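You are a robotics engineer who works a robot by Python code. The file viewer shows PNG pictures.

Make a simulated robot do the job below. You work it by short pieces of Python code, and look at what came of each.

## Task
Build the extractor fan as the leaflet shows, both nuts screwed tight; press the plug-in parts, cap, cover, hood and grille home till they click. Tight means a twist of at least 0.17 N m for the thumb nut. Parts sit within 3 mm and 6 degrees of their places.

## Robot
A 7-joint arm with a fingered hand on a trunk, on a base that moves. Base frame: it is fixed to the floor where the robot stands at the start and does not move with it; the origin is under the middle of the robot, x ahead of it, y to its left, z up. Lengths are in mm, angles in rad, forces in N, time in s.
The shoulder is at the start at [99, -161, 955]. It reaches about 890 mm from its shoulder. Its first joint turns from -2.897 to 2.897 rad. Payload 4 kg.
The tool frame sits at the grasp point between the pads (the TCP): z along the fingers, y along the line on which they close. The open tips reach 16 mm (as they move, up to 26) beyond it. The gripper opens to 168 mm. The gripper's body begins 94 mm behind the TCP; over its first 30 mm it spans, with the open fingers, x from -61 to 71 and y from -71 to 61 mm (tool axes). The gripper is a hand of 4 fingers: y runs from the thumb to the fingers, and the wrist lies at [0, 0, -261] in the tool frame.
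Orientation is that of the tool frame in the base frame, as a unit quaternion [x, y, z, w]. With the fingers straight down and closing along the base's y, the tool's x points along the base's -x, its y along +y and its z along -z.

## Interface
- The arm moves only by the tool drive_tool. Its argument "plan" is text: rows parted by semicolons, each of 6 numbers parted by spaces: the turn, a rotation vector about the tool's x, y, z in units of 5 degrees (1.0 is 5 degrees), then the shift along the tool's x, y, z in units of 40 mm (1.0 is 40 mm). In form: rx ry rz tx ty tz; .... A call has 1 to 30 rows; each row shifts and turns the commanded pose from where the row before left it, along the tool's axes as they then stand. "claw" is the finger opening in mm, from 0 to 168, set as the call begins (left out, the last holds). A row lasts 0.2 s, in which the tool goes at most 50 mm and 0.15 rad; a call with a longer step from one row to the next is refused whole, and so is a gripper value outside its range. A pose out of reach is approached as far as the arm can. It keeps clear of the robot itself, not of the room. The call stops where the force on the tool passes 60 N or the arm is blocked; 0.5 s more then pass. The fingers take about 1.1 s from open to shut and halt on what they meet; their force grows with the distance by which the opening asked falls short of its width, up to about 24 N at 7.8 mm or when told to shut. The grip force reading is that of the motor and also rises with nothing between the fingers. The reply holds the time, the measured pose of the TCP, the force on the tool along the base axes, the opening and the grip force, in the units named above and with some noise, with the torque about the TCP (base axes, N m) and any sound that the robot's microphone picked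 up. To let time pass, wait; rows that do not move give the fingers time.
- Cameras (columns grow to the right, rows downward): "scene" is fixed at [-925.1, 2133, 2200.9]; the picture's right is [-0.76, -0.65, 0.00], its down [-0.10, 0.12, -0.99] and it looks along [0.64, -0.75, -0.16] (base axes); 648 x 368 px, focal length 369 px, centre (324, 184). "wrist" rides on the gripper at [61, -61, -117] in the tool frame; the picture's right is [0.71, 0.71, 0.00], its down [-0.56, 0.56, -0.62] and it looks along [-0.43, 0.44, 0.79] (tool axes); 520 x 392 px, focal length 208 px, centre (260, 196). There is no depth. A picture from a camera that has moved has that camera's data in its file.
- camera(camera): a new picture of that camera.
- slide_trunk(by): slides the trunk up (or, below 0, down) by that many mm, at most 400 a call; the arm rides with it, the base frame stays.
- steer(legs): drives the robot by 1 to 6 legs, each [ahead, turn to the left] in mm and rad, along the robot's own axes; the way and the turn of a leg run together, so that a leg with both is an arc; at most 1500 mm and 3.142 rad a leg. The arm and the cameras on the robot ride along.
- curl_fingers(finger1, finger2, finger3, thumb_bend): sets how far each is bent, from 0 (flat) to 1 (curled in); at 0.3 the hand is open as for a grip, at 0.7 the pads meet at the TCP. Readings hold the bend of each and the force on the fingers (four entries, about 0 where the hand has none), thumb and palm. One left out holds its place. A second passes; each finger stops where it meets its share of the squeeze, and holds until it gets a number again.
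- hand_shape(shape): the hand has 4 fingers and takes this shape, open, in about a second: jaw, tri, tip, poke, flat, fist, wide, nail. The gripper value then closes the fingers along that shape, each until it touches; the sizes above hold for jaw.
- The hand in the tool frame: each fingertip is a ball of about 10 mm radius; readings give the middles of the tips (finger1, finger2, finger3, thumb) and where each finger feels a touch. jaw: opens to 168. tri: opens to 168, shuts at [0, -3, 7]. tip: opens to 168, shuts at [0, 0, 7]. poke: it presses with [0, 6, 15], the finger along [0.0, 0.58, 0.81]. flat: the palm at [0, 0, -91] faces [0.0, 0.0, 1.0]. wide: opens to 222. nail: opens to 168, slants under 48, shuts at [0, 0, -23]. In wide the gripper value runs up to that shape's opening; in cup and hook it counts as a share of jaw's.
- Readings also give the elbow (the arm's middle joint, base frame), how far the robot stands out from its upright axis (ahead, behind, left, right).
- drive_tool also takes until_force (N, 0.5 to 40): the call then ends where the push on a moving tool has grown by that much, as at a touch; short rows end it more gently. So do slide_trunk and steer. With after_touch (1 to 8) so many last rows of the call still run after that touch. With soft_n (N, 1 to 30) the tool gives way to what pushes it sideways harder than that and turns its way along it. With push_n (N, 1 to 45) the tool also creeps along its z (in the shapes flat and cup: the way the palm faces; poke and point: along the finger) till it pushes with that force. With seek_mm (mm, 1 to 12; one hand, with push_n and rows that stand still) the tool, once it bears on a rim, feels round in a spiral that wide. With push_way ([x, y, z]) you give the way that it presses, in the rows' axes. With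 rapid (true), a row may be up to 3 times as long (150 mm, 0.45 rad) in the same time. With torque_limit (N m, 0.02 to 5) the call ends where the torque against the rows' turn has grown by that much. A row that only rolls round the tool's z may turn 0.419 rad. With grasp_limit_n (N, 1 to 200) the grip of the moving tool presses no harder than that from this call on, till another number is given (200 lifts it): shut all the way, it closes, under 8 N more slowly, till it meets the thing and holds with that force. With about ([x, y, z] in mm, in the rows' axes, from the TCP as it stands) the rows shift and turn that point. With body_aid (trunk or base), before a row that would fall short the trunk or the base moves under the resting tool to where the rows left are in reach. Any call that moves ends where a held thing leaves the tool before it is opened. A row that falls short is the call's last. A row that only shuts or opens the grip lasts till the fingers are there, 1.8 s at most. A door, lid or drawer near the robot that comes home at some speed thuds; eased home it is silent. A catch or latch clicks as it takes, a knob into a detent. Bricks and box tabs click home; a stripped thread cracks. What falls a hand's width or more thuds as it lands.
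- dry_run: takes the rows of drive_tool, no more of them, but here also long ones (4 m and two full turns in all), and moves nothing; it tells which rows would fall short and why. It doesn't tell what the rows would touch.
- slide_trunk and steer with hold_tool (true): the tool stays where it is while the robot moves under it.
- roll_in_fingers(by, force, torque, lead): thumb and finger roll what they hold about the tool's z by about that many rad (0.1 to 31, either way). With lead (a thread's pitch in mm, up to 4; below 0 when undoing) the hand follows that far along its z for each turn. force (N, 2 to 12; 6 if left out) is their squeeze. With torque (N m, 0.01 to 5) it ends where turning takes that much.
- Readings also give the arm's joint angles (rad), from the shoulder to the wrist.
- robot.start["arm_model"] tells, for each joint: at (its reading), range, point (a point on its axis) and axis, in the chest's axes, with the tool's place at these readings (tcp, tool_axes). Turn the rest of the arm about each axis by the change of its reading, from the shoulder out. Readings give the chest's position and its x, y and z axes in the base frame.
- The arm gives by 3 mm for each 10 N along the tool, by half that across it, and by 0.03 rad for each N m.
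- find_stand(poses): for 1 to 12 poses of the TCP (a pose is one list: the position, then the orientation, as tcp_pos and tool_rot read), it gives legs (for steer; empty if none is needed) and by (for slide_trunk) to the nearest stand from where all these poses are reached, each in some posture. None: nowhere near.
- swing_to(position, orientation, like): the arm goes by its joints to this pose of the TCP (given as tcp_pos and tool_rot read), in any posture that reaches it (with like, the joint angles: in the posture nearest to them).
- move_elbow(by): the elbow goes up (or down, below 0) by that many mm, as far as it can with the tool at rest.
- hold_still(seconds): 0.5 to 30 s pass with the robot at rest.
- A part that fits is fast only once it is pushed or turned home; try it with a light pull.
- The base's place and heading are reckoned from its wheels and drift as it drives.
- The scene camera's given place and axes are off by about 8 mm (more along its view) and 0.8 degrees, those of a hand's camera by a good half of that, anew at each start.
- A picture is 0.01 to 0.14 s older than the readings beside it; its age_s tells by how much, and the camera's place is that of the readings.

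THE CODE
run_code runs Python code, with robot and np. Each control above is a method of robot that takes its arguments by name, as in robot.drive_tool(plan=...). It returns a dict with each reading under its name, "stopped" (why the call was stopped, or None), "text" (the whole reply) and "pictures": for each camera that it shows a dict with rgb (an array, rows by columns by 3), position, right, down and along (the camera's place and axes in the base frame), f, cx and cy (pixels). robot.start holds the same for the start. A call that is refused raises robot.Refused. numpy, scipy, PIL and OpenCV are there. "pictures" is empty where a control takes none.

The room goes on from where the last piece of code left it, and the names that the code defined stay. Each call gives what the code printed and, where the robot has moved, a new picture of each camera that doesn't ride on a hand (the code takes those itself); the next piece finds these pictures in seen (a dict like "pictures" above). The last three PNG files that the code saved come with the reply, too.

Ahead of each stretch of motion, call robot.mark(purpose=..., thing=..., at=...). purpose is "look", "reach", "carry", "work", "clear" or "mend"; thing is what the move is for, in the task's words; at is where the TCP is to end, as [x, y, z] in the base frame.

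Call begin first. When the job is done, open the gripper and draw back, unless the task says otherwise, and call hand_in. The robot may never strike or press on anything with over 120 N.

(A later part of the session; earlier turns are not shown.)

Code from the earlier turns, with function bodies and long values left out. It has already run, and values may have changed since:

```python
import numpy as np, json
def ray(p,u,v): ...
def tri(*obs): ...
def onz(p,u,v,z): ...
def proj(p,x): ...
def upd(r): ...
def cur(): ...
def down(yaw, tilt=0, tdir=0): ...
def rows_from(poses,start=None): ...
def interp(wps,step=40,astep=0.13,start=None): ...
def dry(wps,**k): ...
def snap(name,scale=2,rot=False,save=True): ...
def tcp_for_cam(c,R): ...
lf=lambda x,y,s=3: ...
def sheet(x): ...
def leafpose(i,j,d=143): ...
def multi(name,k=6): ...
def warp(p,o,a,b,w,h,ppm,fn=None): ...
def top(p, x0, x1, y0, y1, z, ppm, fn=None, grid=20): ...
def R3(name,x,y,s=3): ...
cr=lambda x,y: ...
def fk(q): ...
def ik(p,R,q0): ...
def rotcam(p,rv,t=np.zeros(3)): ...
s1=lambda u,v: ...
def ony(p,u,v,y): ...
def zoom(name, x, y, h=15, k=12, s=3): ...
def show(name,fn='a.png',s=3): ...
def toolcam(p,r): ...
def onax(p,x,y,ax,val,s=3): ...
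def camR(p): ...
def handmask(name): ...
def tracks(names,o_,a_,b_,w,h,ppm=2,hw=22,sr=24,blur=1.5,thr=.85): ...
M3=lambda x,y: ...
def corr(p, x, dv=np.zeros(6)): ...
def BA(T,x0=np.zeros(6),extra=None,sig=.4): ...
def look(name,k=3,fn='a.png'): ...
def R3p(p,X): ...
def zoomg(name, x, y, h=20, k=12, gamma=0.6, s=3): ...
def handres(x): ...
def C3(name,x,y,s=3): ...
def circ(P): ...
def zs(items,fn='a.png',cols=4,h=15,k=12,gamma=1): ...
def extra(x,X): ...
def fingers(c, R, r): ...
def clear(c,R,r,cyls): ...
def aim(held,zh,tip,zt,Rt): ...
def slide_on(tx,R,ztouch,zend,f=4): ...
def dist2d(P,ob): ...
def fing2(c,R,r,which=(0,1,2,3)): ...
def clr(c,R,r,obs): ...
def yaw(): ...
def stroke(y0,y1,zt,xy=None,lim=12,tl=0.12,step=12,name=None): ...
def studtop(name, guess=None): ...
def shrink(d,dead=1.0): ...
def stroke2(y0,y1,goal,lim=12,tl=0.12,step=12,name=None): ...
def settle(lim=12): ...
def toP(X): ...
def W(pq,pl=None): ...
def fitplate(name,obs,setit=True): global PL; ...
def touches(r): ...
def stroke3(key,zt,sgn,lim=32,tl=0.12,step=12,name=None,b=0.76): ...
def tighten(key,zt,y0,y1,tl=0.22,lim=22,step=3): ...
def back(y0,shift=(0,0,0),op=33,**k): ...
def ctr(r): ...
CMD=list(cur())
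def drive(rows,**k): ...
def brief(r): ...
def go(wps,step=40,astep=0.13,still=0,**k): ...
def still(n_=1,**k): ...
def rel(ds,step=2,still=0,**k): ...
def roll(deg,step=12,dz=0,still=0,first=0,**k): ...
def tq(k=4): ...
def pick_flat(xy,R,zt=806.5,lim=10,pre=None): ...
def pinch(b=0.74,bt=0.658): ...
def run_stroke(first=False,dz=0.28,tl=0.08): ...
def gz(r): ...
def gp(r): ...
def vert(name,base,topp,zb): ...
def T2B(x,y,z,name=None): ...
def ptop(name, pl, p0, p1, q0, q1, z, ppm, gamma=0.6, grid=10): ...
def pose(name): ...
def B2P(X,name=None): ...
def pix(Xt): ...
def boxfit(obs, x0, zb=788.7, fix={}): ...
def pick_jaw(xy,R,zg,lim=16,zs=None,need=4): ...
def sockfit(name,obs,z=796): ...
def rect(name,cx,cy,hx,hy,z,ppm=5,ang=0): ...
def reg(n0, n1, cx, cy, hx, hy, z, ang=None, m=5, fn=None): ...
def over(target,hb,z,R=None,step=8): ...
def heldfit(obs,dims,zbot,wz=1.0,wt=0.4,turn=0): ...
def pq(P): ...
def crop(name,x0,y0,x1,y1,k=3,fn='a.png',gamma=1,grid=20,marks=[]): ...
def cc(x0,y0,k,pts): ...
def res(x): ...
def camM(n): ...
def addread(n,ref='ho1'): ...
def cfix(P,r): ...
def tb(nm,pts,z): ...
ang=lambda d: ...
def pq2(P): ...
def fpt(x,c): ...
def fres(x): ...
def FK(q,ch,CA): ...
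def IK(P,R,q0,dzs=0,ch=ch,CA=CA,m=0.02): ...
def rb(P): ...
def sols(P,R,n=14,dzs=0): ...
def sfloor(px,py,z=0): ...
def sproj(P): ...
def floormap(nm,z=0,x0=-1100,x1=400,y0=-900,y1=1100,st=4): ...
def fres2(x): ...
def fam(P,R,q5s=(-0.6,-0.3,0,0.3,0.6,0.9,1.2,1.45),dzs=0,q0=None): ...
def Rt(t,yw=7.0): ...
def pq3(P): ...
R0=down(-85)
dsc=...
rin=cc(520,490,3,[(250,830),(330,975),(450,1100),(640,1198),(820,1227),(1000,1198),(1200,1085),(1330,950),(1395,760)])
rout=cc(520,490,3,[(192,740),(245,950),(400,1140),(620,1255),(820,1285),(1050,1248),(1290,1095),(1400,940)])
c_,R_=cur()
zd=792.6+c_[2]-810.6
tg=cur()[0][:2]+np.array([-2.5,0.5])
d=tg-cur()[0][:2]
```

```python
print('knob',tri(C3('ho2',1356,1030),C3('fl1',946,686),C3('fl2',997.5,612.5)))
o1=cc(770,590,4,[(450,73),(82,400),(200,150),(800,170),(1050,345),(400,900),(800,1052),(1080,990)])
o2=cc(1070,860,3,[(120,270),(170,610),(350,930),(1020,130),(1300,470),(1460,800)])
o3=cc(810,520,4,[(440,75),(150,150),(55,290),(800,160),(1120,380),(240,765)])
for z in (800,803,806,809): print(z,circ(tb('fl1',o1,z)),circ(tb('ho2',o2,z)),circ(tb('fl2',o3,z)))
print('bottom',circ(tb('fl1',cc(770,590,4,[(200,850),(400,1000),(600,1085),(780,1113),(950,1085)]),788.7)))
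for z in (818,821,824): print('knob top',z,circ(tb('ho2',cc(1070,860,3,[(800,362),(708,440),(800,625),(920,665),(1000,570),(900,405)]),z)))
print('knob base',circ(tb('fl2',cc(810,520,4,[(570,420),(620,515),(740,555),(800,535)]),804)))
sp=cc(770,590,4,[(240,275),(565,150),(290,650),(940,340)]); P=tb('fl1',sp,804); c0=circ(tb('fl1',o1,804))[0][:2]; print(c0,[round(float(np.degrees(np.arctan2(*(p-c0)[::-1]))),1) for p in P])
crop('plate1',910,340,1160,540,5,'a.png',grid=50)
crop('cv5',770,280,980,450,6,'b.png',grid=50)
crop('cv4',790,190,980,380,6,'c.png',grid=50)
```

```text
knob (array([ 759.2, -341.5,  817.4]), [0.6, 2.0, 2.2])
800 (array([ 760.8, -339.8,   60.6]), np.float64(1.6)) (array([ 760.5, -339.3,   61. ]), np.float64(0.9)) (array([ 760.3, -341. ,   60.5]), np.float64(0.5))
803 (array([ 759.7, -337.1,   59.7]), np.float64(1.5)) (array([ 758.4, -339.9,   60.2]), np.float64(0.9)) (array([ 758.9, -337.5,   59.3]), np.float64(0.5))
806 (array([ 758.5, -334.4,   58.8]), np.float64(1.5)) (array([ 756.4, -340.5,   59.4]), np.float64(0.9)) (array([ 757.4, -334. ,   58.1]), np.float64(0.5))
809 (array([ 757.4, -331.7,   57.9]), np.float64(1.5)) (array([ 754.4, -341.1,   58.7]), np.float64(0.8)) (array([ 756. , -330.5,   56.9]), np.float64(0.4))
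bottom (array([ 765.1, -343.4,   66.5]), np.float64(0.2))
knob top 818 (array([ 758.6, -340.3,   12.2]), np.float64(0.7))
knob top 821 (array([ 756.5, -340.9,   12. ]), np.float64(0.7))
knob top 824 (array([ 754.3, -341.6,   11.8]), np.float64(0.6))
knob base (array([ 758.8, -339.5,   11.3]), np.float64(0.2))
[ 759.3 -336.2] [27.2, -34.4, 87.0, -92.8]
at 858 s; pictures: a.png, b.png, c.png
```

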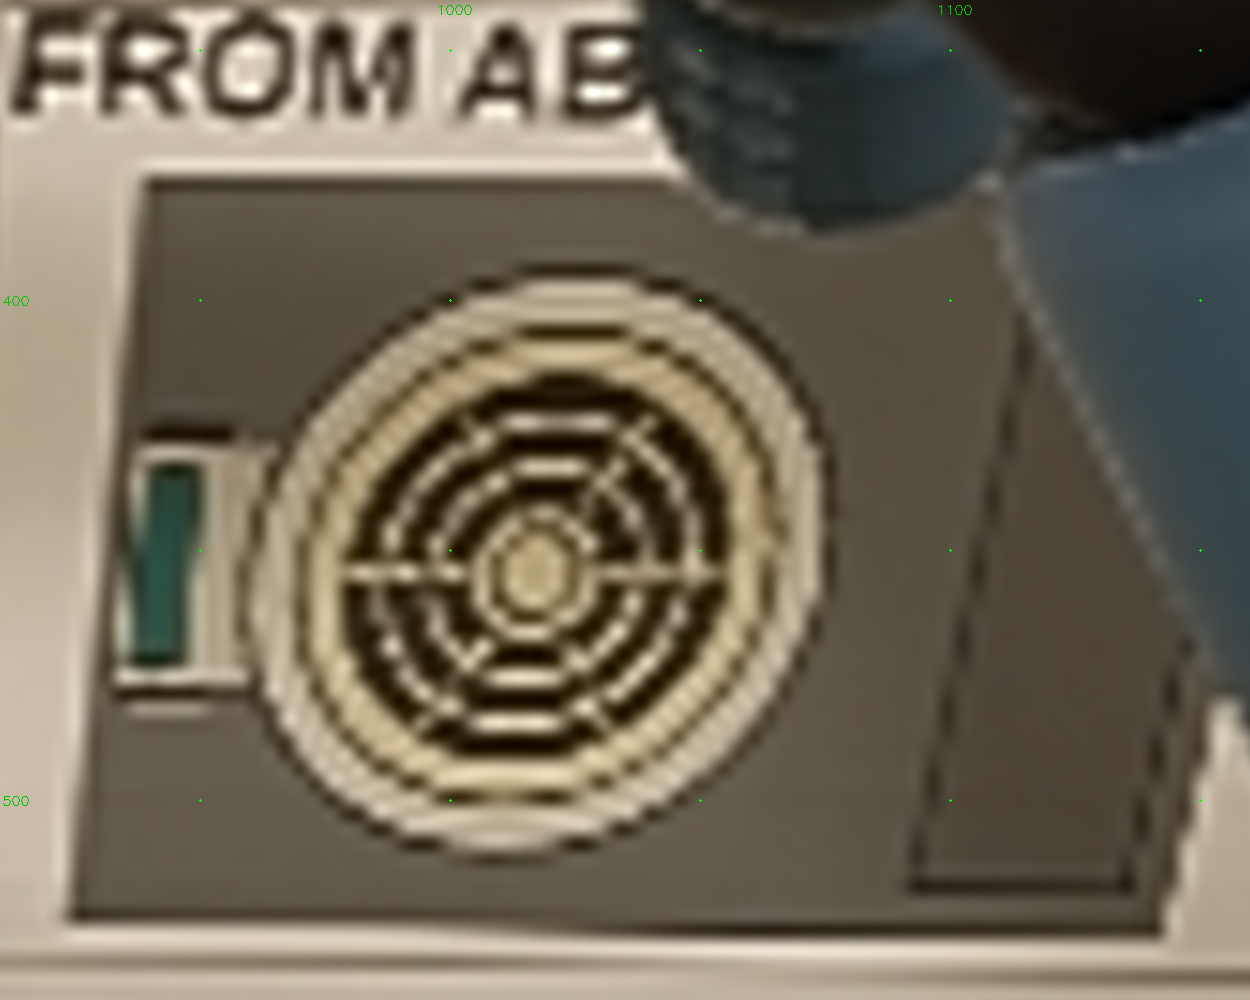

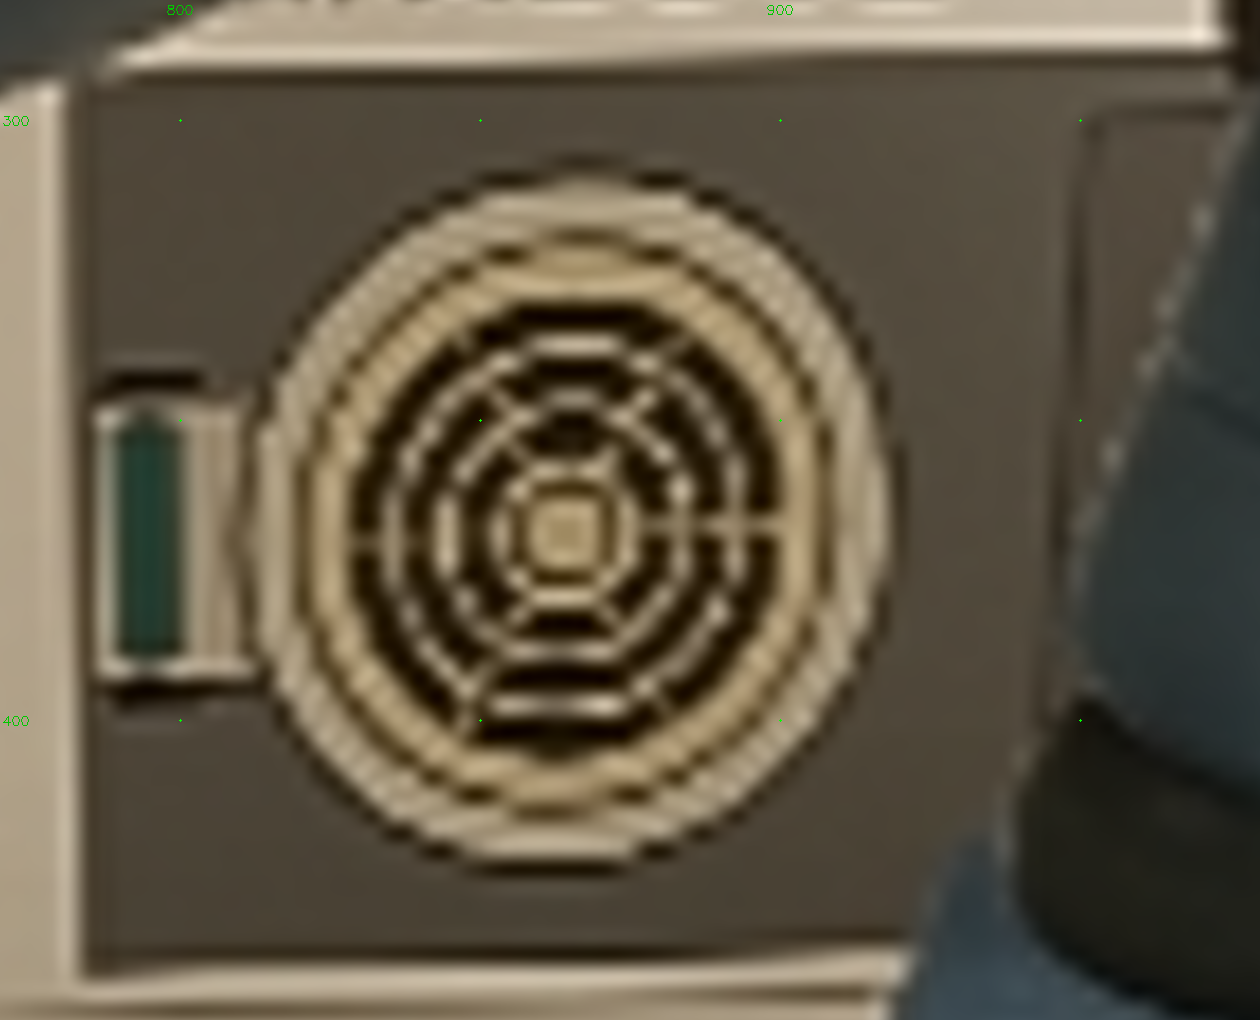

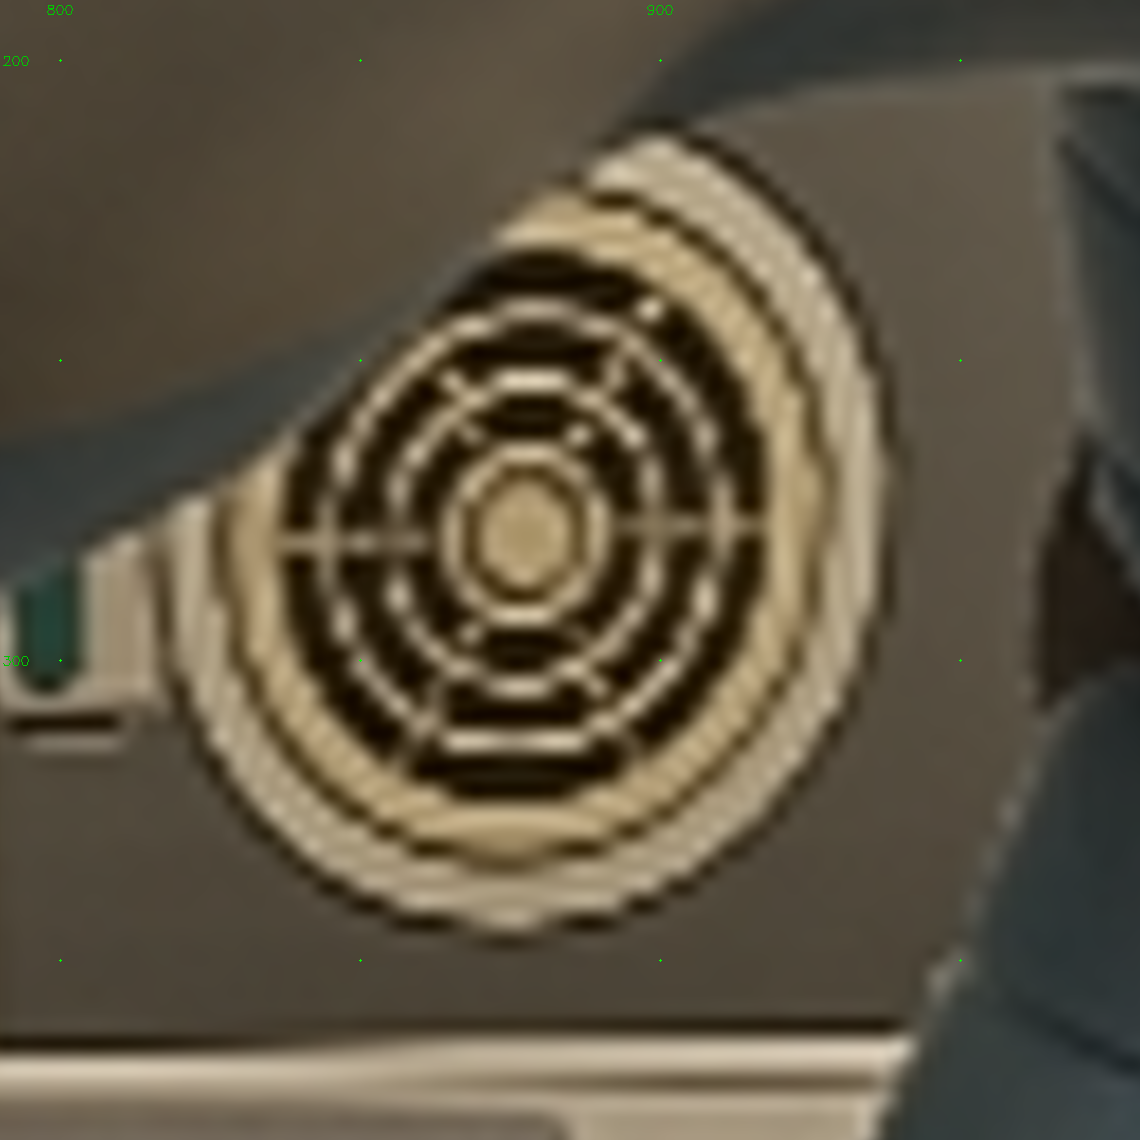

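```python
robot.mark(purpose='clear',thing='filter',at=[421.7,186.2,960])
r=still(2,claw=30)
CMD[0]=cur()[0]
r=go([((421.7,186.2,962),R0,22)])
look('fi6',fn='b.png')
robot.mark(purpose='reach',thing='grille',at=[757,-330,819.5])
r=robot.hand_shape(shape='jaw'); upd(r)
Rg=down(-90)
wp=[((500,-70,962),R0),((690,-275,905),Rg),((757,-330,862),Rg)]
t=dry(wp)['text']
if 'every row' in t:
    r=go(wp,claw=38,still=1); print(r['shape'],r['fingertips']); look('gl1')
```

```text
ok | 859.9 [421.7, 186.2, 917.5] [0.2, -0.2, 0.4] [0.03, 0.01, -0.04] 32.0 1.8 | yaw -84.7 tilt -0.2 -0.0 | off [ 2.4 -0.  -0.2] | ff [0.1, 0.1, 0.0, 0.0, 0.0]
     mean force: [-0.02, 0.09, 0.92]
ok | 861.0 [420.2, 187.4, 961.5] [-0.1, -0.4, -0.2] [0.02, 0.01, 0.01] 30.1 0.0 | yaw -84.7 tilt 0.0 0.0 | off [-1.1  0.8 -0.3] | ff [0.0, 0.1, 0.0, 0.0, 0.0]
18 every row is in reach
fingertips at the last pose, as now bent (base frame): [[755.0, -237.0, 857.0], [842.0, -332.0, 855.0], [754.0, -427.0, 857.0], [665.0, -332.0, 855.0]]
ok | 866.0 [755.3, -331.3, 863.1] [0.2, 0.3, -0.4] [0.02, -0.01, 0.0] 37.2 0.0 | yaw -90.0 tilt -0.2 0.2 | off [-1.2 -0.9  0.8] | ff [0.1, 0.1, 0.0, 0.1, 0.0]
jaw [[29.1, -0.3, 6.9], [0.3, 28.5, 6.9], [-29.5, 0.1, 6.4], [0.3, -29.0, 7.3]]
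at 866 s; pictures: scene, b.png, a.png
```

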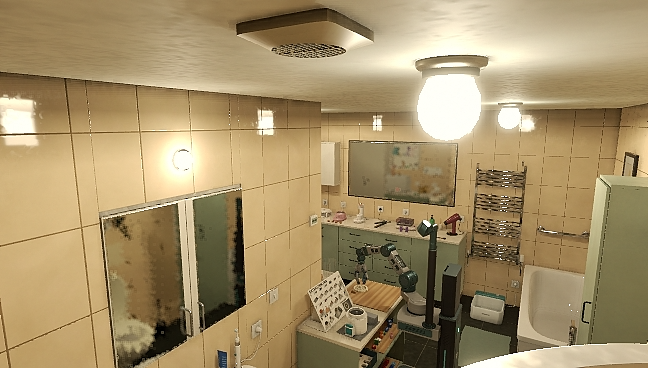

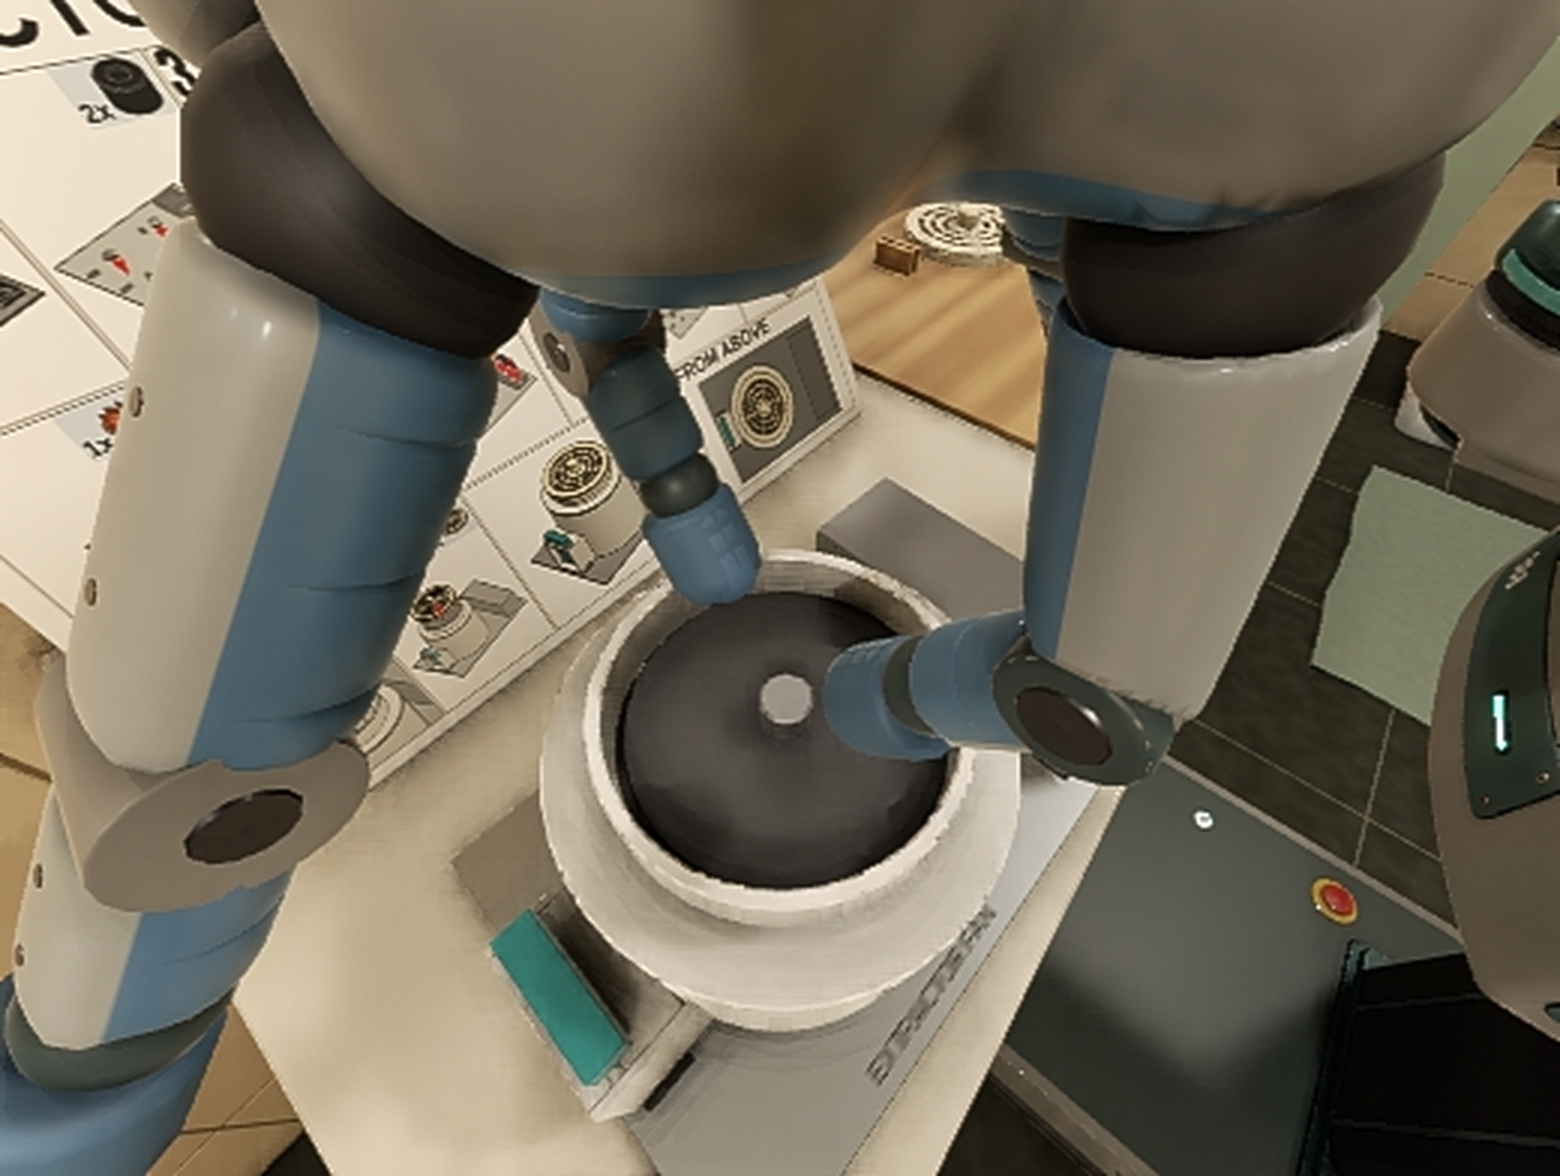

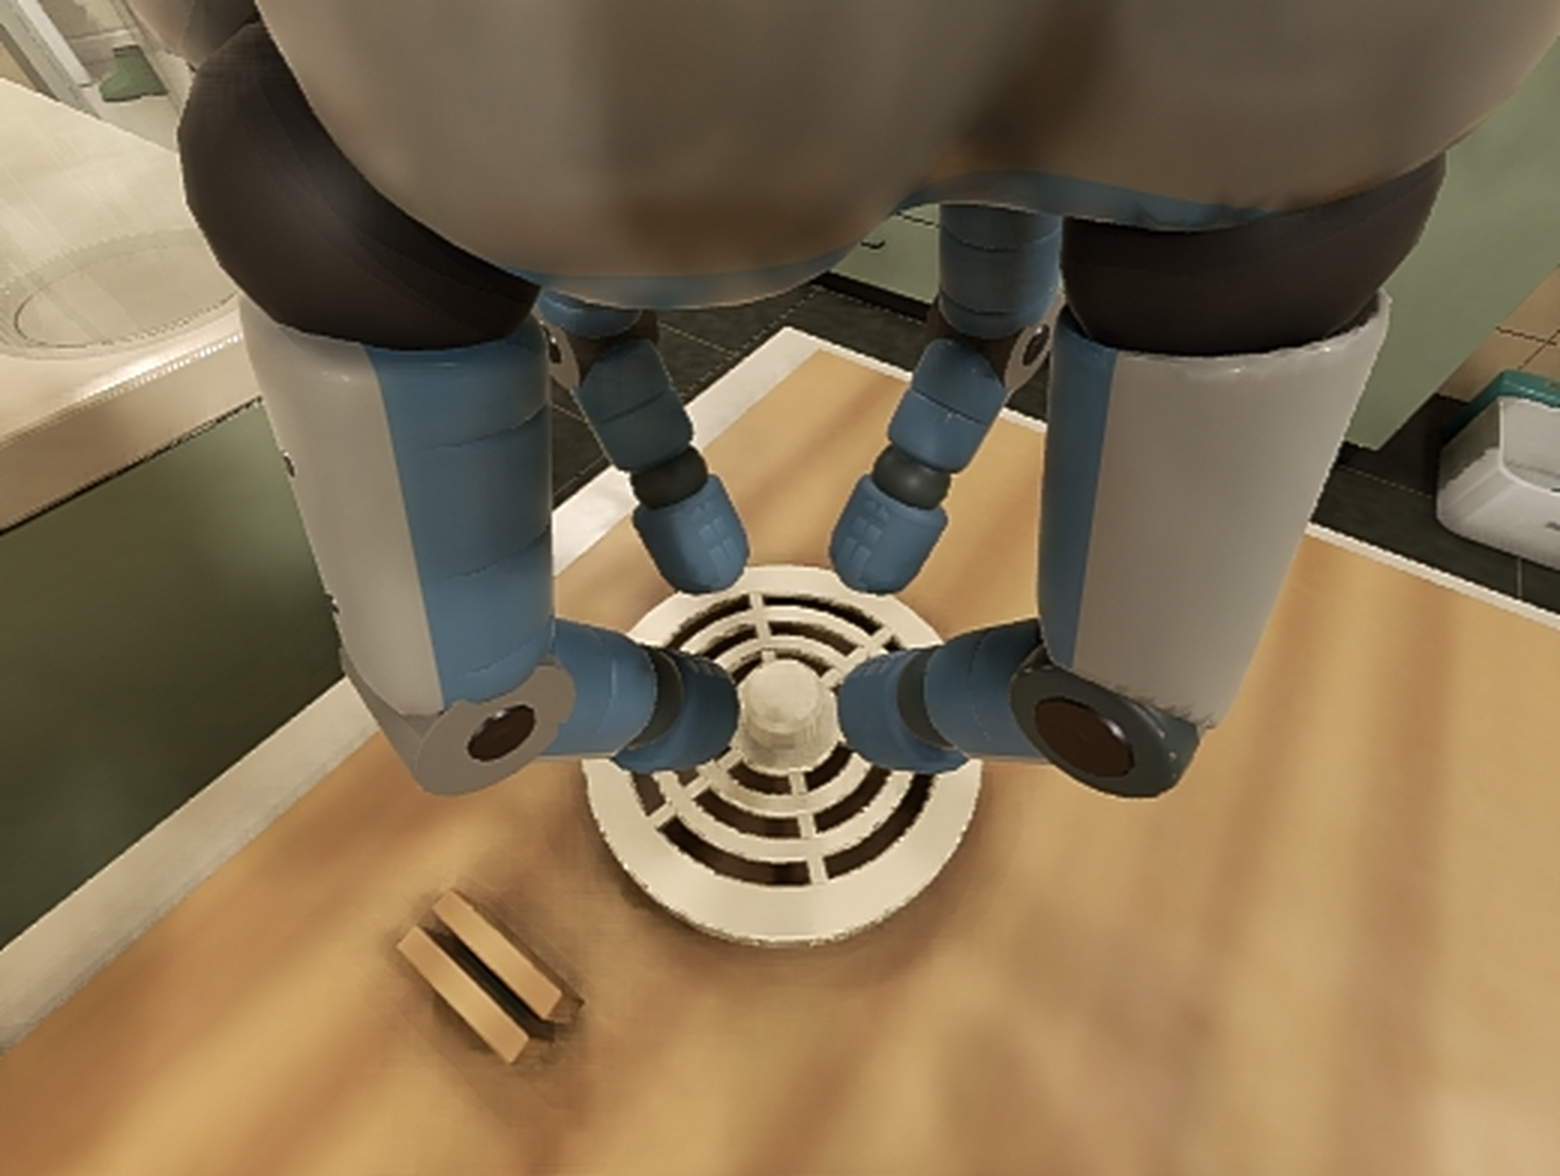

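```python
crop('gl1',570,550,1000,960,3,'a.png',grid=20,gamma=1.5)
crop('fi6',570,530,1000,940,3,'b.png',grid=20,gamma=0.8)
```

```text
at 866 s; pictures: a.png, b.png
```

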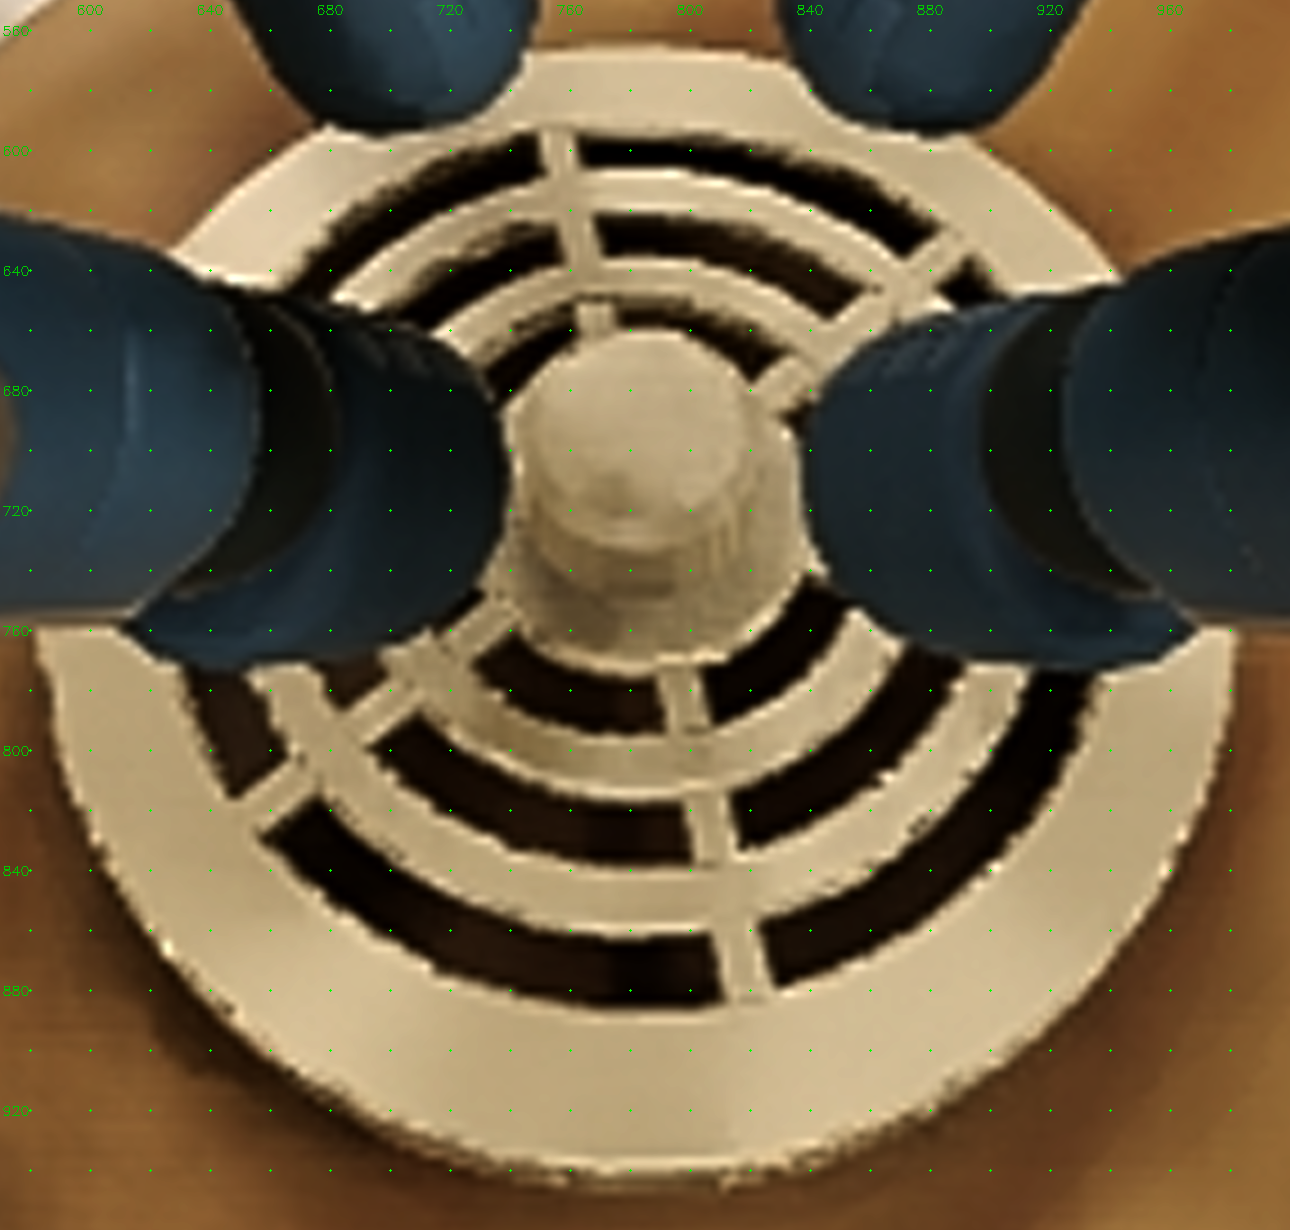

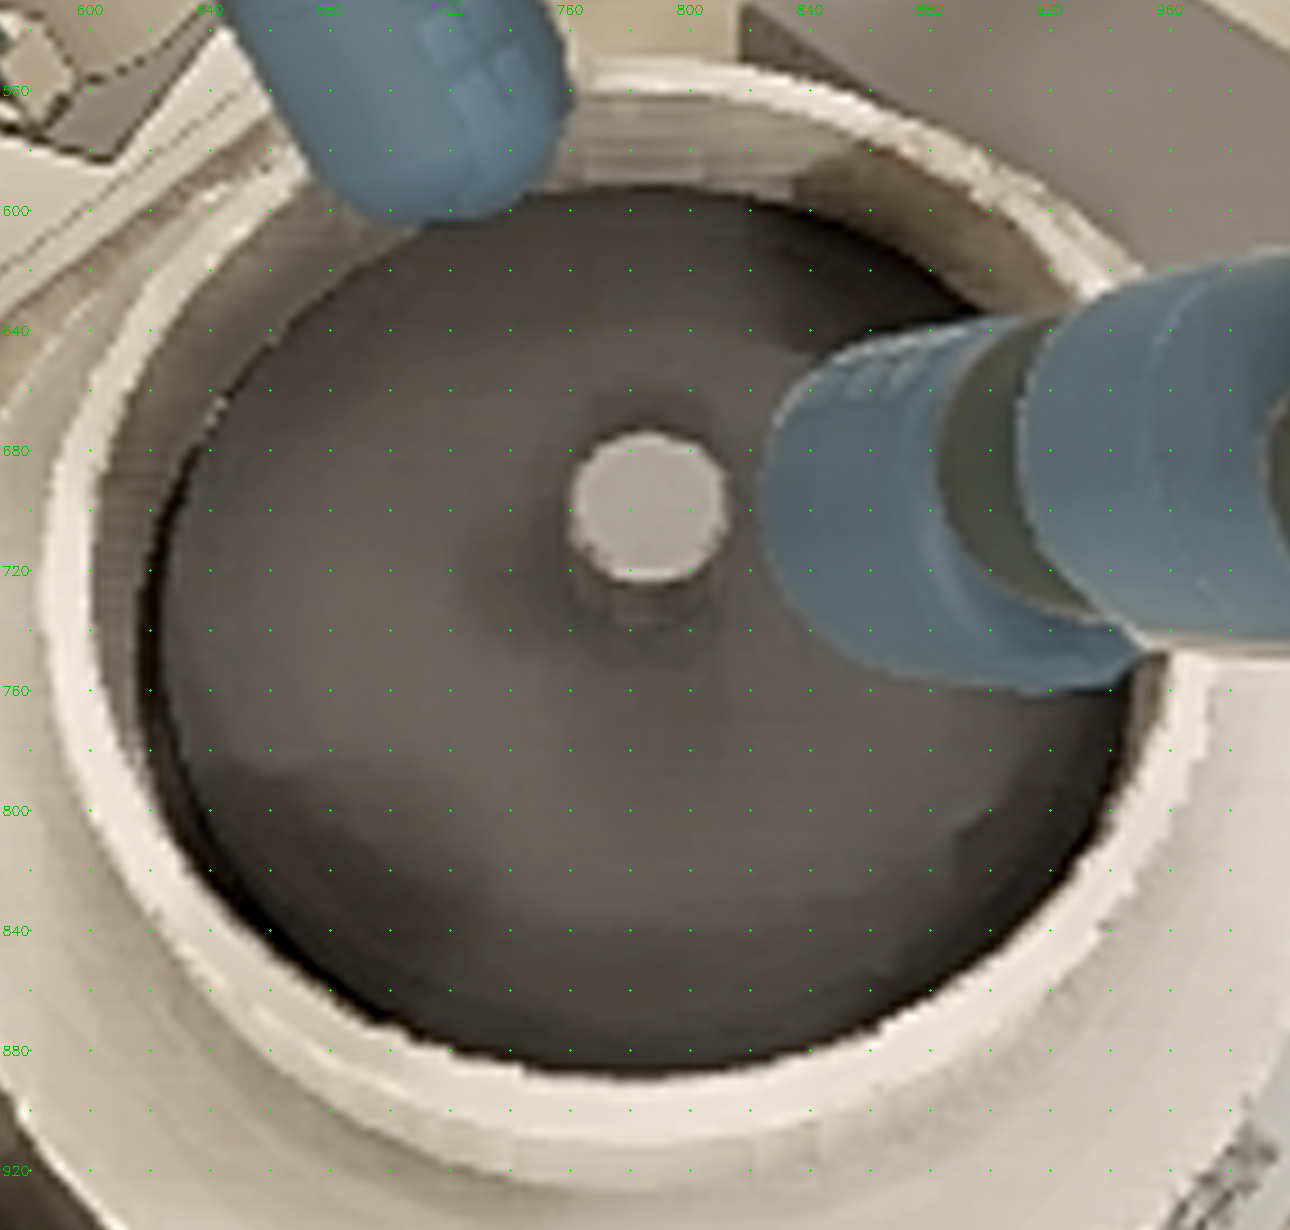

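```python
go1=cc(570,550,3,[(640,45),(175,245),(1115,275),(38,640),(1238,650),(100,840),(1160,880),(640,1172),(330,1090),(940,1090)])
for z in (800,801.5,803): print(z,circ(tb('gl1',go1,z)))
kg=cc(570,550,3,[(640,327),(525,430),(757,430),(640,548),(560,355),(725,360)])
for z in (815,817,819): print('knob',z,circ(tb('gl1',kg,z)))
S=tb('gl1',cc(570,550,3,[(557,130),(748,1000),(243,818),(958,243)]),801.5); print(ang(S[1]-S[0]),ang(S[2]-S[3]))
ri=cc(570,530,3,[(650,95),(92,560),(640,1080),(1170,680),(950,175),(190,880),(1080,870),(200,270),(400,1022),(880,1025)])
ro=cc(570,530,3,[(660,58),(42,570),(640,1143),(1215,690),(1000,165),(1130,255),(150,900),(1110,920)])
for z in (913,914.5,916): print('rim',z,circ(tb('fi6',ri,z)),circ(tb('fi6',ro,z)))
print('filter knob',circ(tb('fi6',cc(570,530,3,[(648,430),(570,505),(728,505),(648,584)]),914.3)))
```

```text
800 (array([ 758. , -332.8,   61.3]), np.float64(0.5))
801.5 (array([ 757.5, -332.3,   60.8]), np.float64(0.5))
803 (array([ 757. , -331.8,   60.3]), np.float64(0.5))
knob 815 (array([ 757.7, -332.9,   11.7]), np.float64(0.4))
knob 817 (array([ 757. , -332.1,   11.6]), np.float64(0.4))
knob 819 (array([ 756.2, -331.4,   11.4]), np.float64(0.4))
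146.72 86.59
rim 913 (array([423.1, 186.9,  52.5]), np.float64(1.2)) (array([423.2, 185.9,  57.3]), np.float64(2.3))
rim 914.5 (array([422.5, 187.4,  52. ]), np.float64(1.2)) (array([422.6, 186.4,  56.8]), np.float64(2.3))
rim 916 (array([421.9, 187.9,  51.5]), np.float64(1.2)) (array([422. , 186.9,  56.3]), np.float64(2.3))
filter knob (array([421. , 186.7,   8. ]), np.float64(0.3))
at 866 s; pictures: none, as the robot has not moved
```

```python
GC=np.array([757.4,-332.3])
r=go([((GC[0]+0.6,GC[1]+0.4,830),Rg,12)],claw=33,grasp_limit_n=11)
d=GC-cur()[0][:2]; print(d)
r=rel([(d[0]*0.8,d[1]*0.8,-5,2.5),(0,0,819.3-cur()[0][2]+5,1.5)],until_force=1.5)
print(GC-cur()[0][:2])
r=still(5,claw=0,grasp_limit_n=11); print(r['fingertips']); ZGG=cur()[0][2]
if r['opening']>15:
    robot.mark(purpose='carry',thing='grille',at=[422.4,186.4,937])
    r=rel([(0,0,8,4),(0,0,24,8)],still=2)
look('gl2')
```

```text
ok | 867.1 [756.7, -329.5, 831.5] [-0.5, -0.3, 0.2] [-0.03, 0.02, 0.01] 32.6 0.1 | yaw -90.0 tilt -0.2 -0.0 | off [-0.9  1.7  1. ] | ff [0.0, 0.0, 0.0, 0.0, 0.1]
[ 0.7 -2.8]
stopped in row 8: the force on the tool changed by as much as was asked | 869.5 [757.6, -334.7, 818.9] [-0.7, -0.5, 1.0] [0.0, 0.03, 0.0] 32.9 0.1 | yaw -89.8 tilt -0.2 -0.0 | off [-0.6 -1.3  0. ] | ff [0.2, 0.2, 0.1, 0.1, 0.0]
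[-0.2  2.4]
ok | 870.7 [757.4, -333.9, 819.6] [-0.2, -0.4, -0.8] [0.04, 0.03, 0.01] 21.5 7.2 | yaw -89.8 tilt -0.2 -0.0 | off [-0.8 -0.5  0.7] | ff [7.5, 8.0, 3.6, 7.0, 0.1]
     mean force: [0.39, 0.08, 1.07] | touch: [[14.0, 0.8, 7.7], [2.4, 12.0, 5.0], [-10.0, -1.1, 5.5], [0.7, -11.4, 6.2]]
[[20.8, 0.3, 7.1], [0.0, 18.9, 6.0], [-17.2, 0.5, 4.1], [-0.5, -18.9, 5.2]]
ok | 872.2 [756.8, -333.8, 851.9] [0.6, 0.3, 0.4] [0.01, 0.02, -0.02] 21.6 7.5 | yaw -90.0 tilt -0.2 -0.0 | off [-1.  -0.3  0.7] | ff [6.9, 8.0, 3.2, 7.0, 0.0]
     mean force: [0.0, -0.18, -0.41] | touch: [[13.9, 0.5, 5.7], [1.7, 12.4, 6.2], [-10.5, -0.1, 4.6], [1.0, -11.6, 6.0]]
at 872 s; pictures: scene, a.png
```

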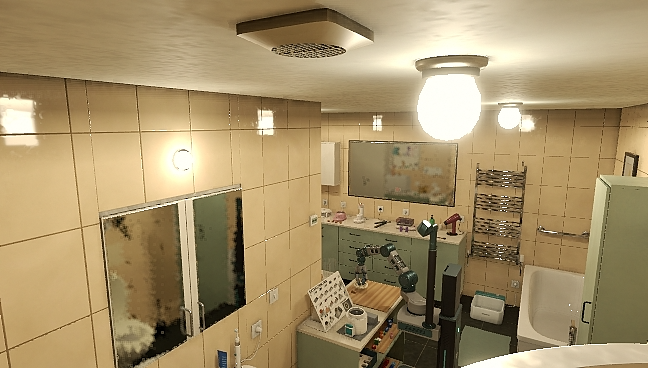

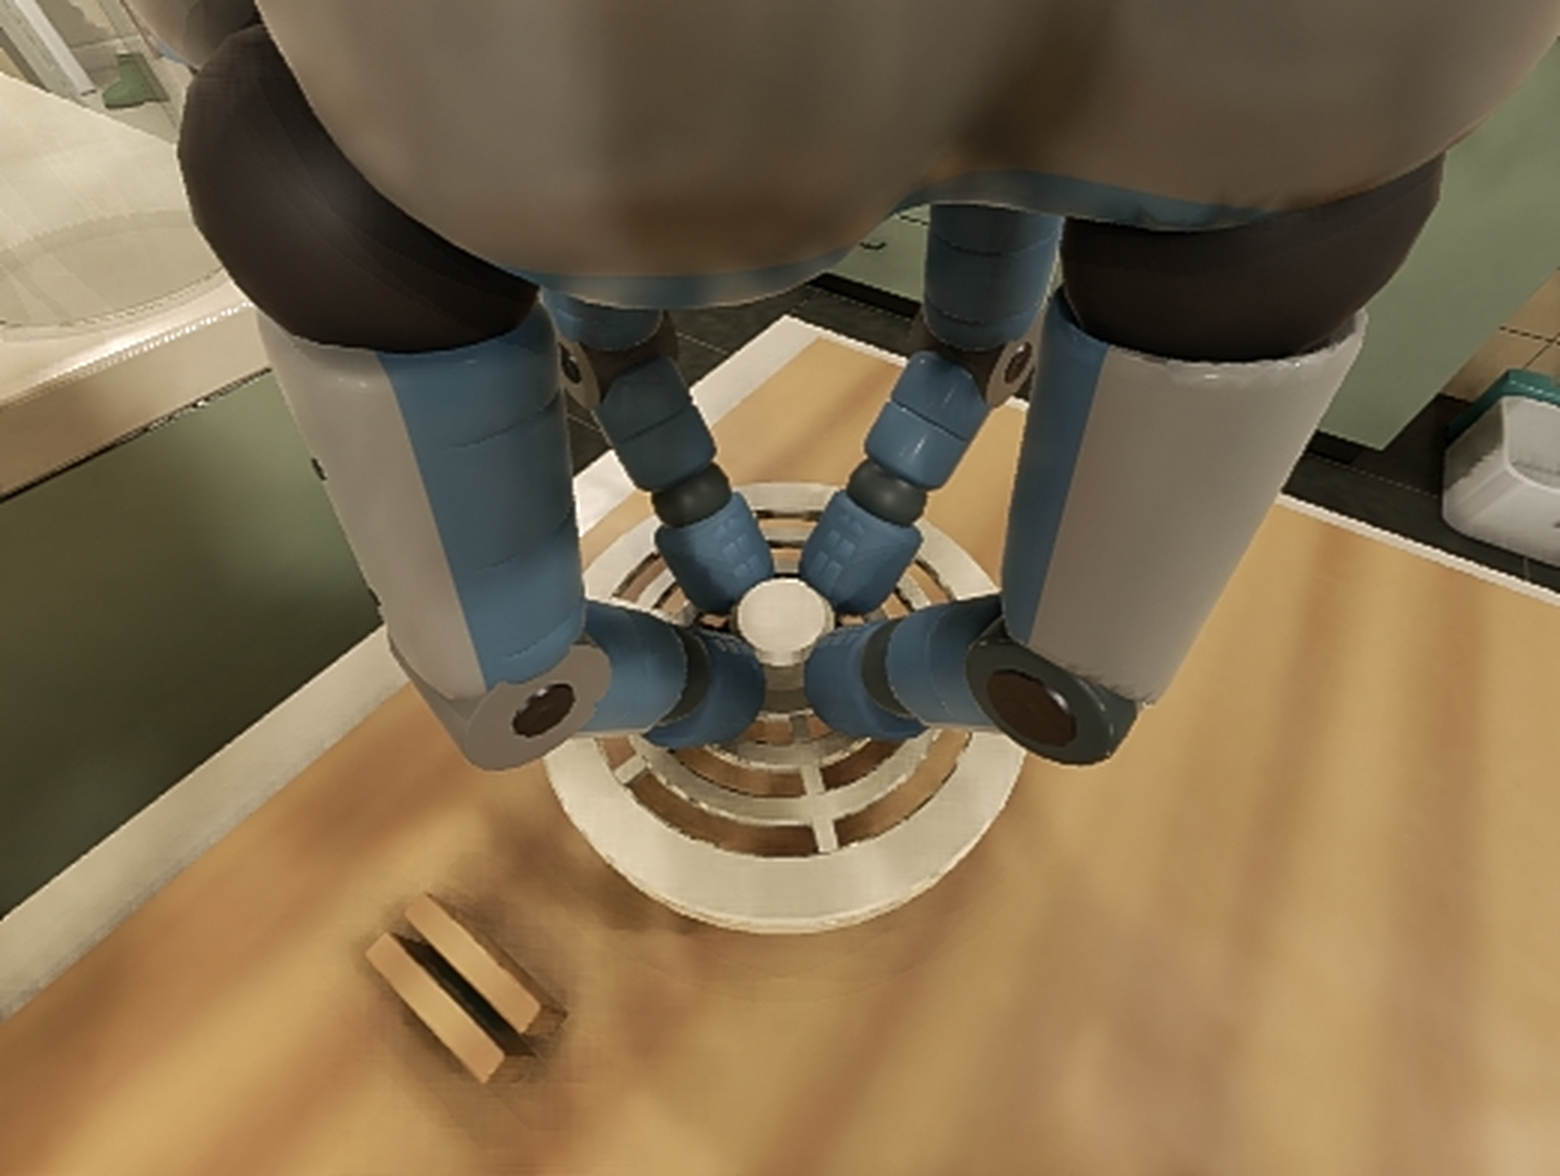

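```python
Rg2=down(-80.2)
wp=[((680,-280,910),Rg),((490,-70,972),Rg2),((425,160,974),Rg2),((422.4,185.2,960),Rg2,15)]
t=dry(wp)['text']
if 'every row' in t:
    r=go(wp,still=1); look('gl3')
    crop('gl3',500,470,1080,1050,2,'b.png',grid=20,gamma=1.6)
```

```text
19 every row is in reach
fingertips at the last pose, as now bent (base frame): [[420.0, 206.0, 954.0], [442.0, 188.0, 955.0], [426.0, 168.0, 957.0], [405.0, 182.0, 955.0]]
ok | 876.5 [423.2, 185.2, 959.7] [-0.4, 0.0, -0.8] [0.03, 0.0, 0.01] 23.0 7.5 | yaw -80.2 tilt 0.0 -0.2 | off [ 0.6  0.  -0.2] | ff [8.1, 7.8, 3.3, 6.3, 0.0]
     touch: [[14.5, 1.2, 6.2], [2.3, 12.7, 5.9], [-10.3, -0.6, 4.8], [1.1, -11.3, 6.6]]
at 877 s; pictures: scene, a.png, b.png
```

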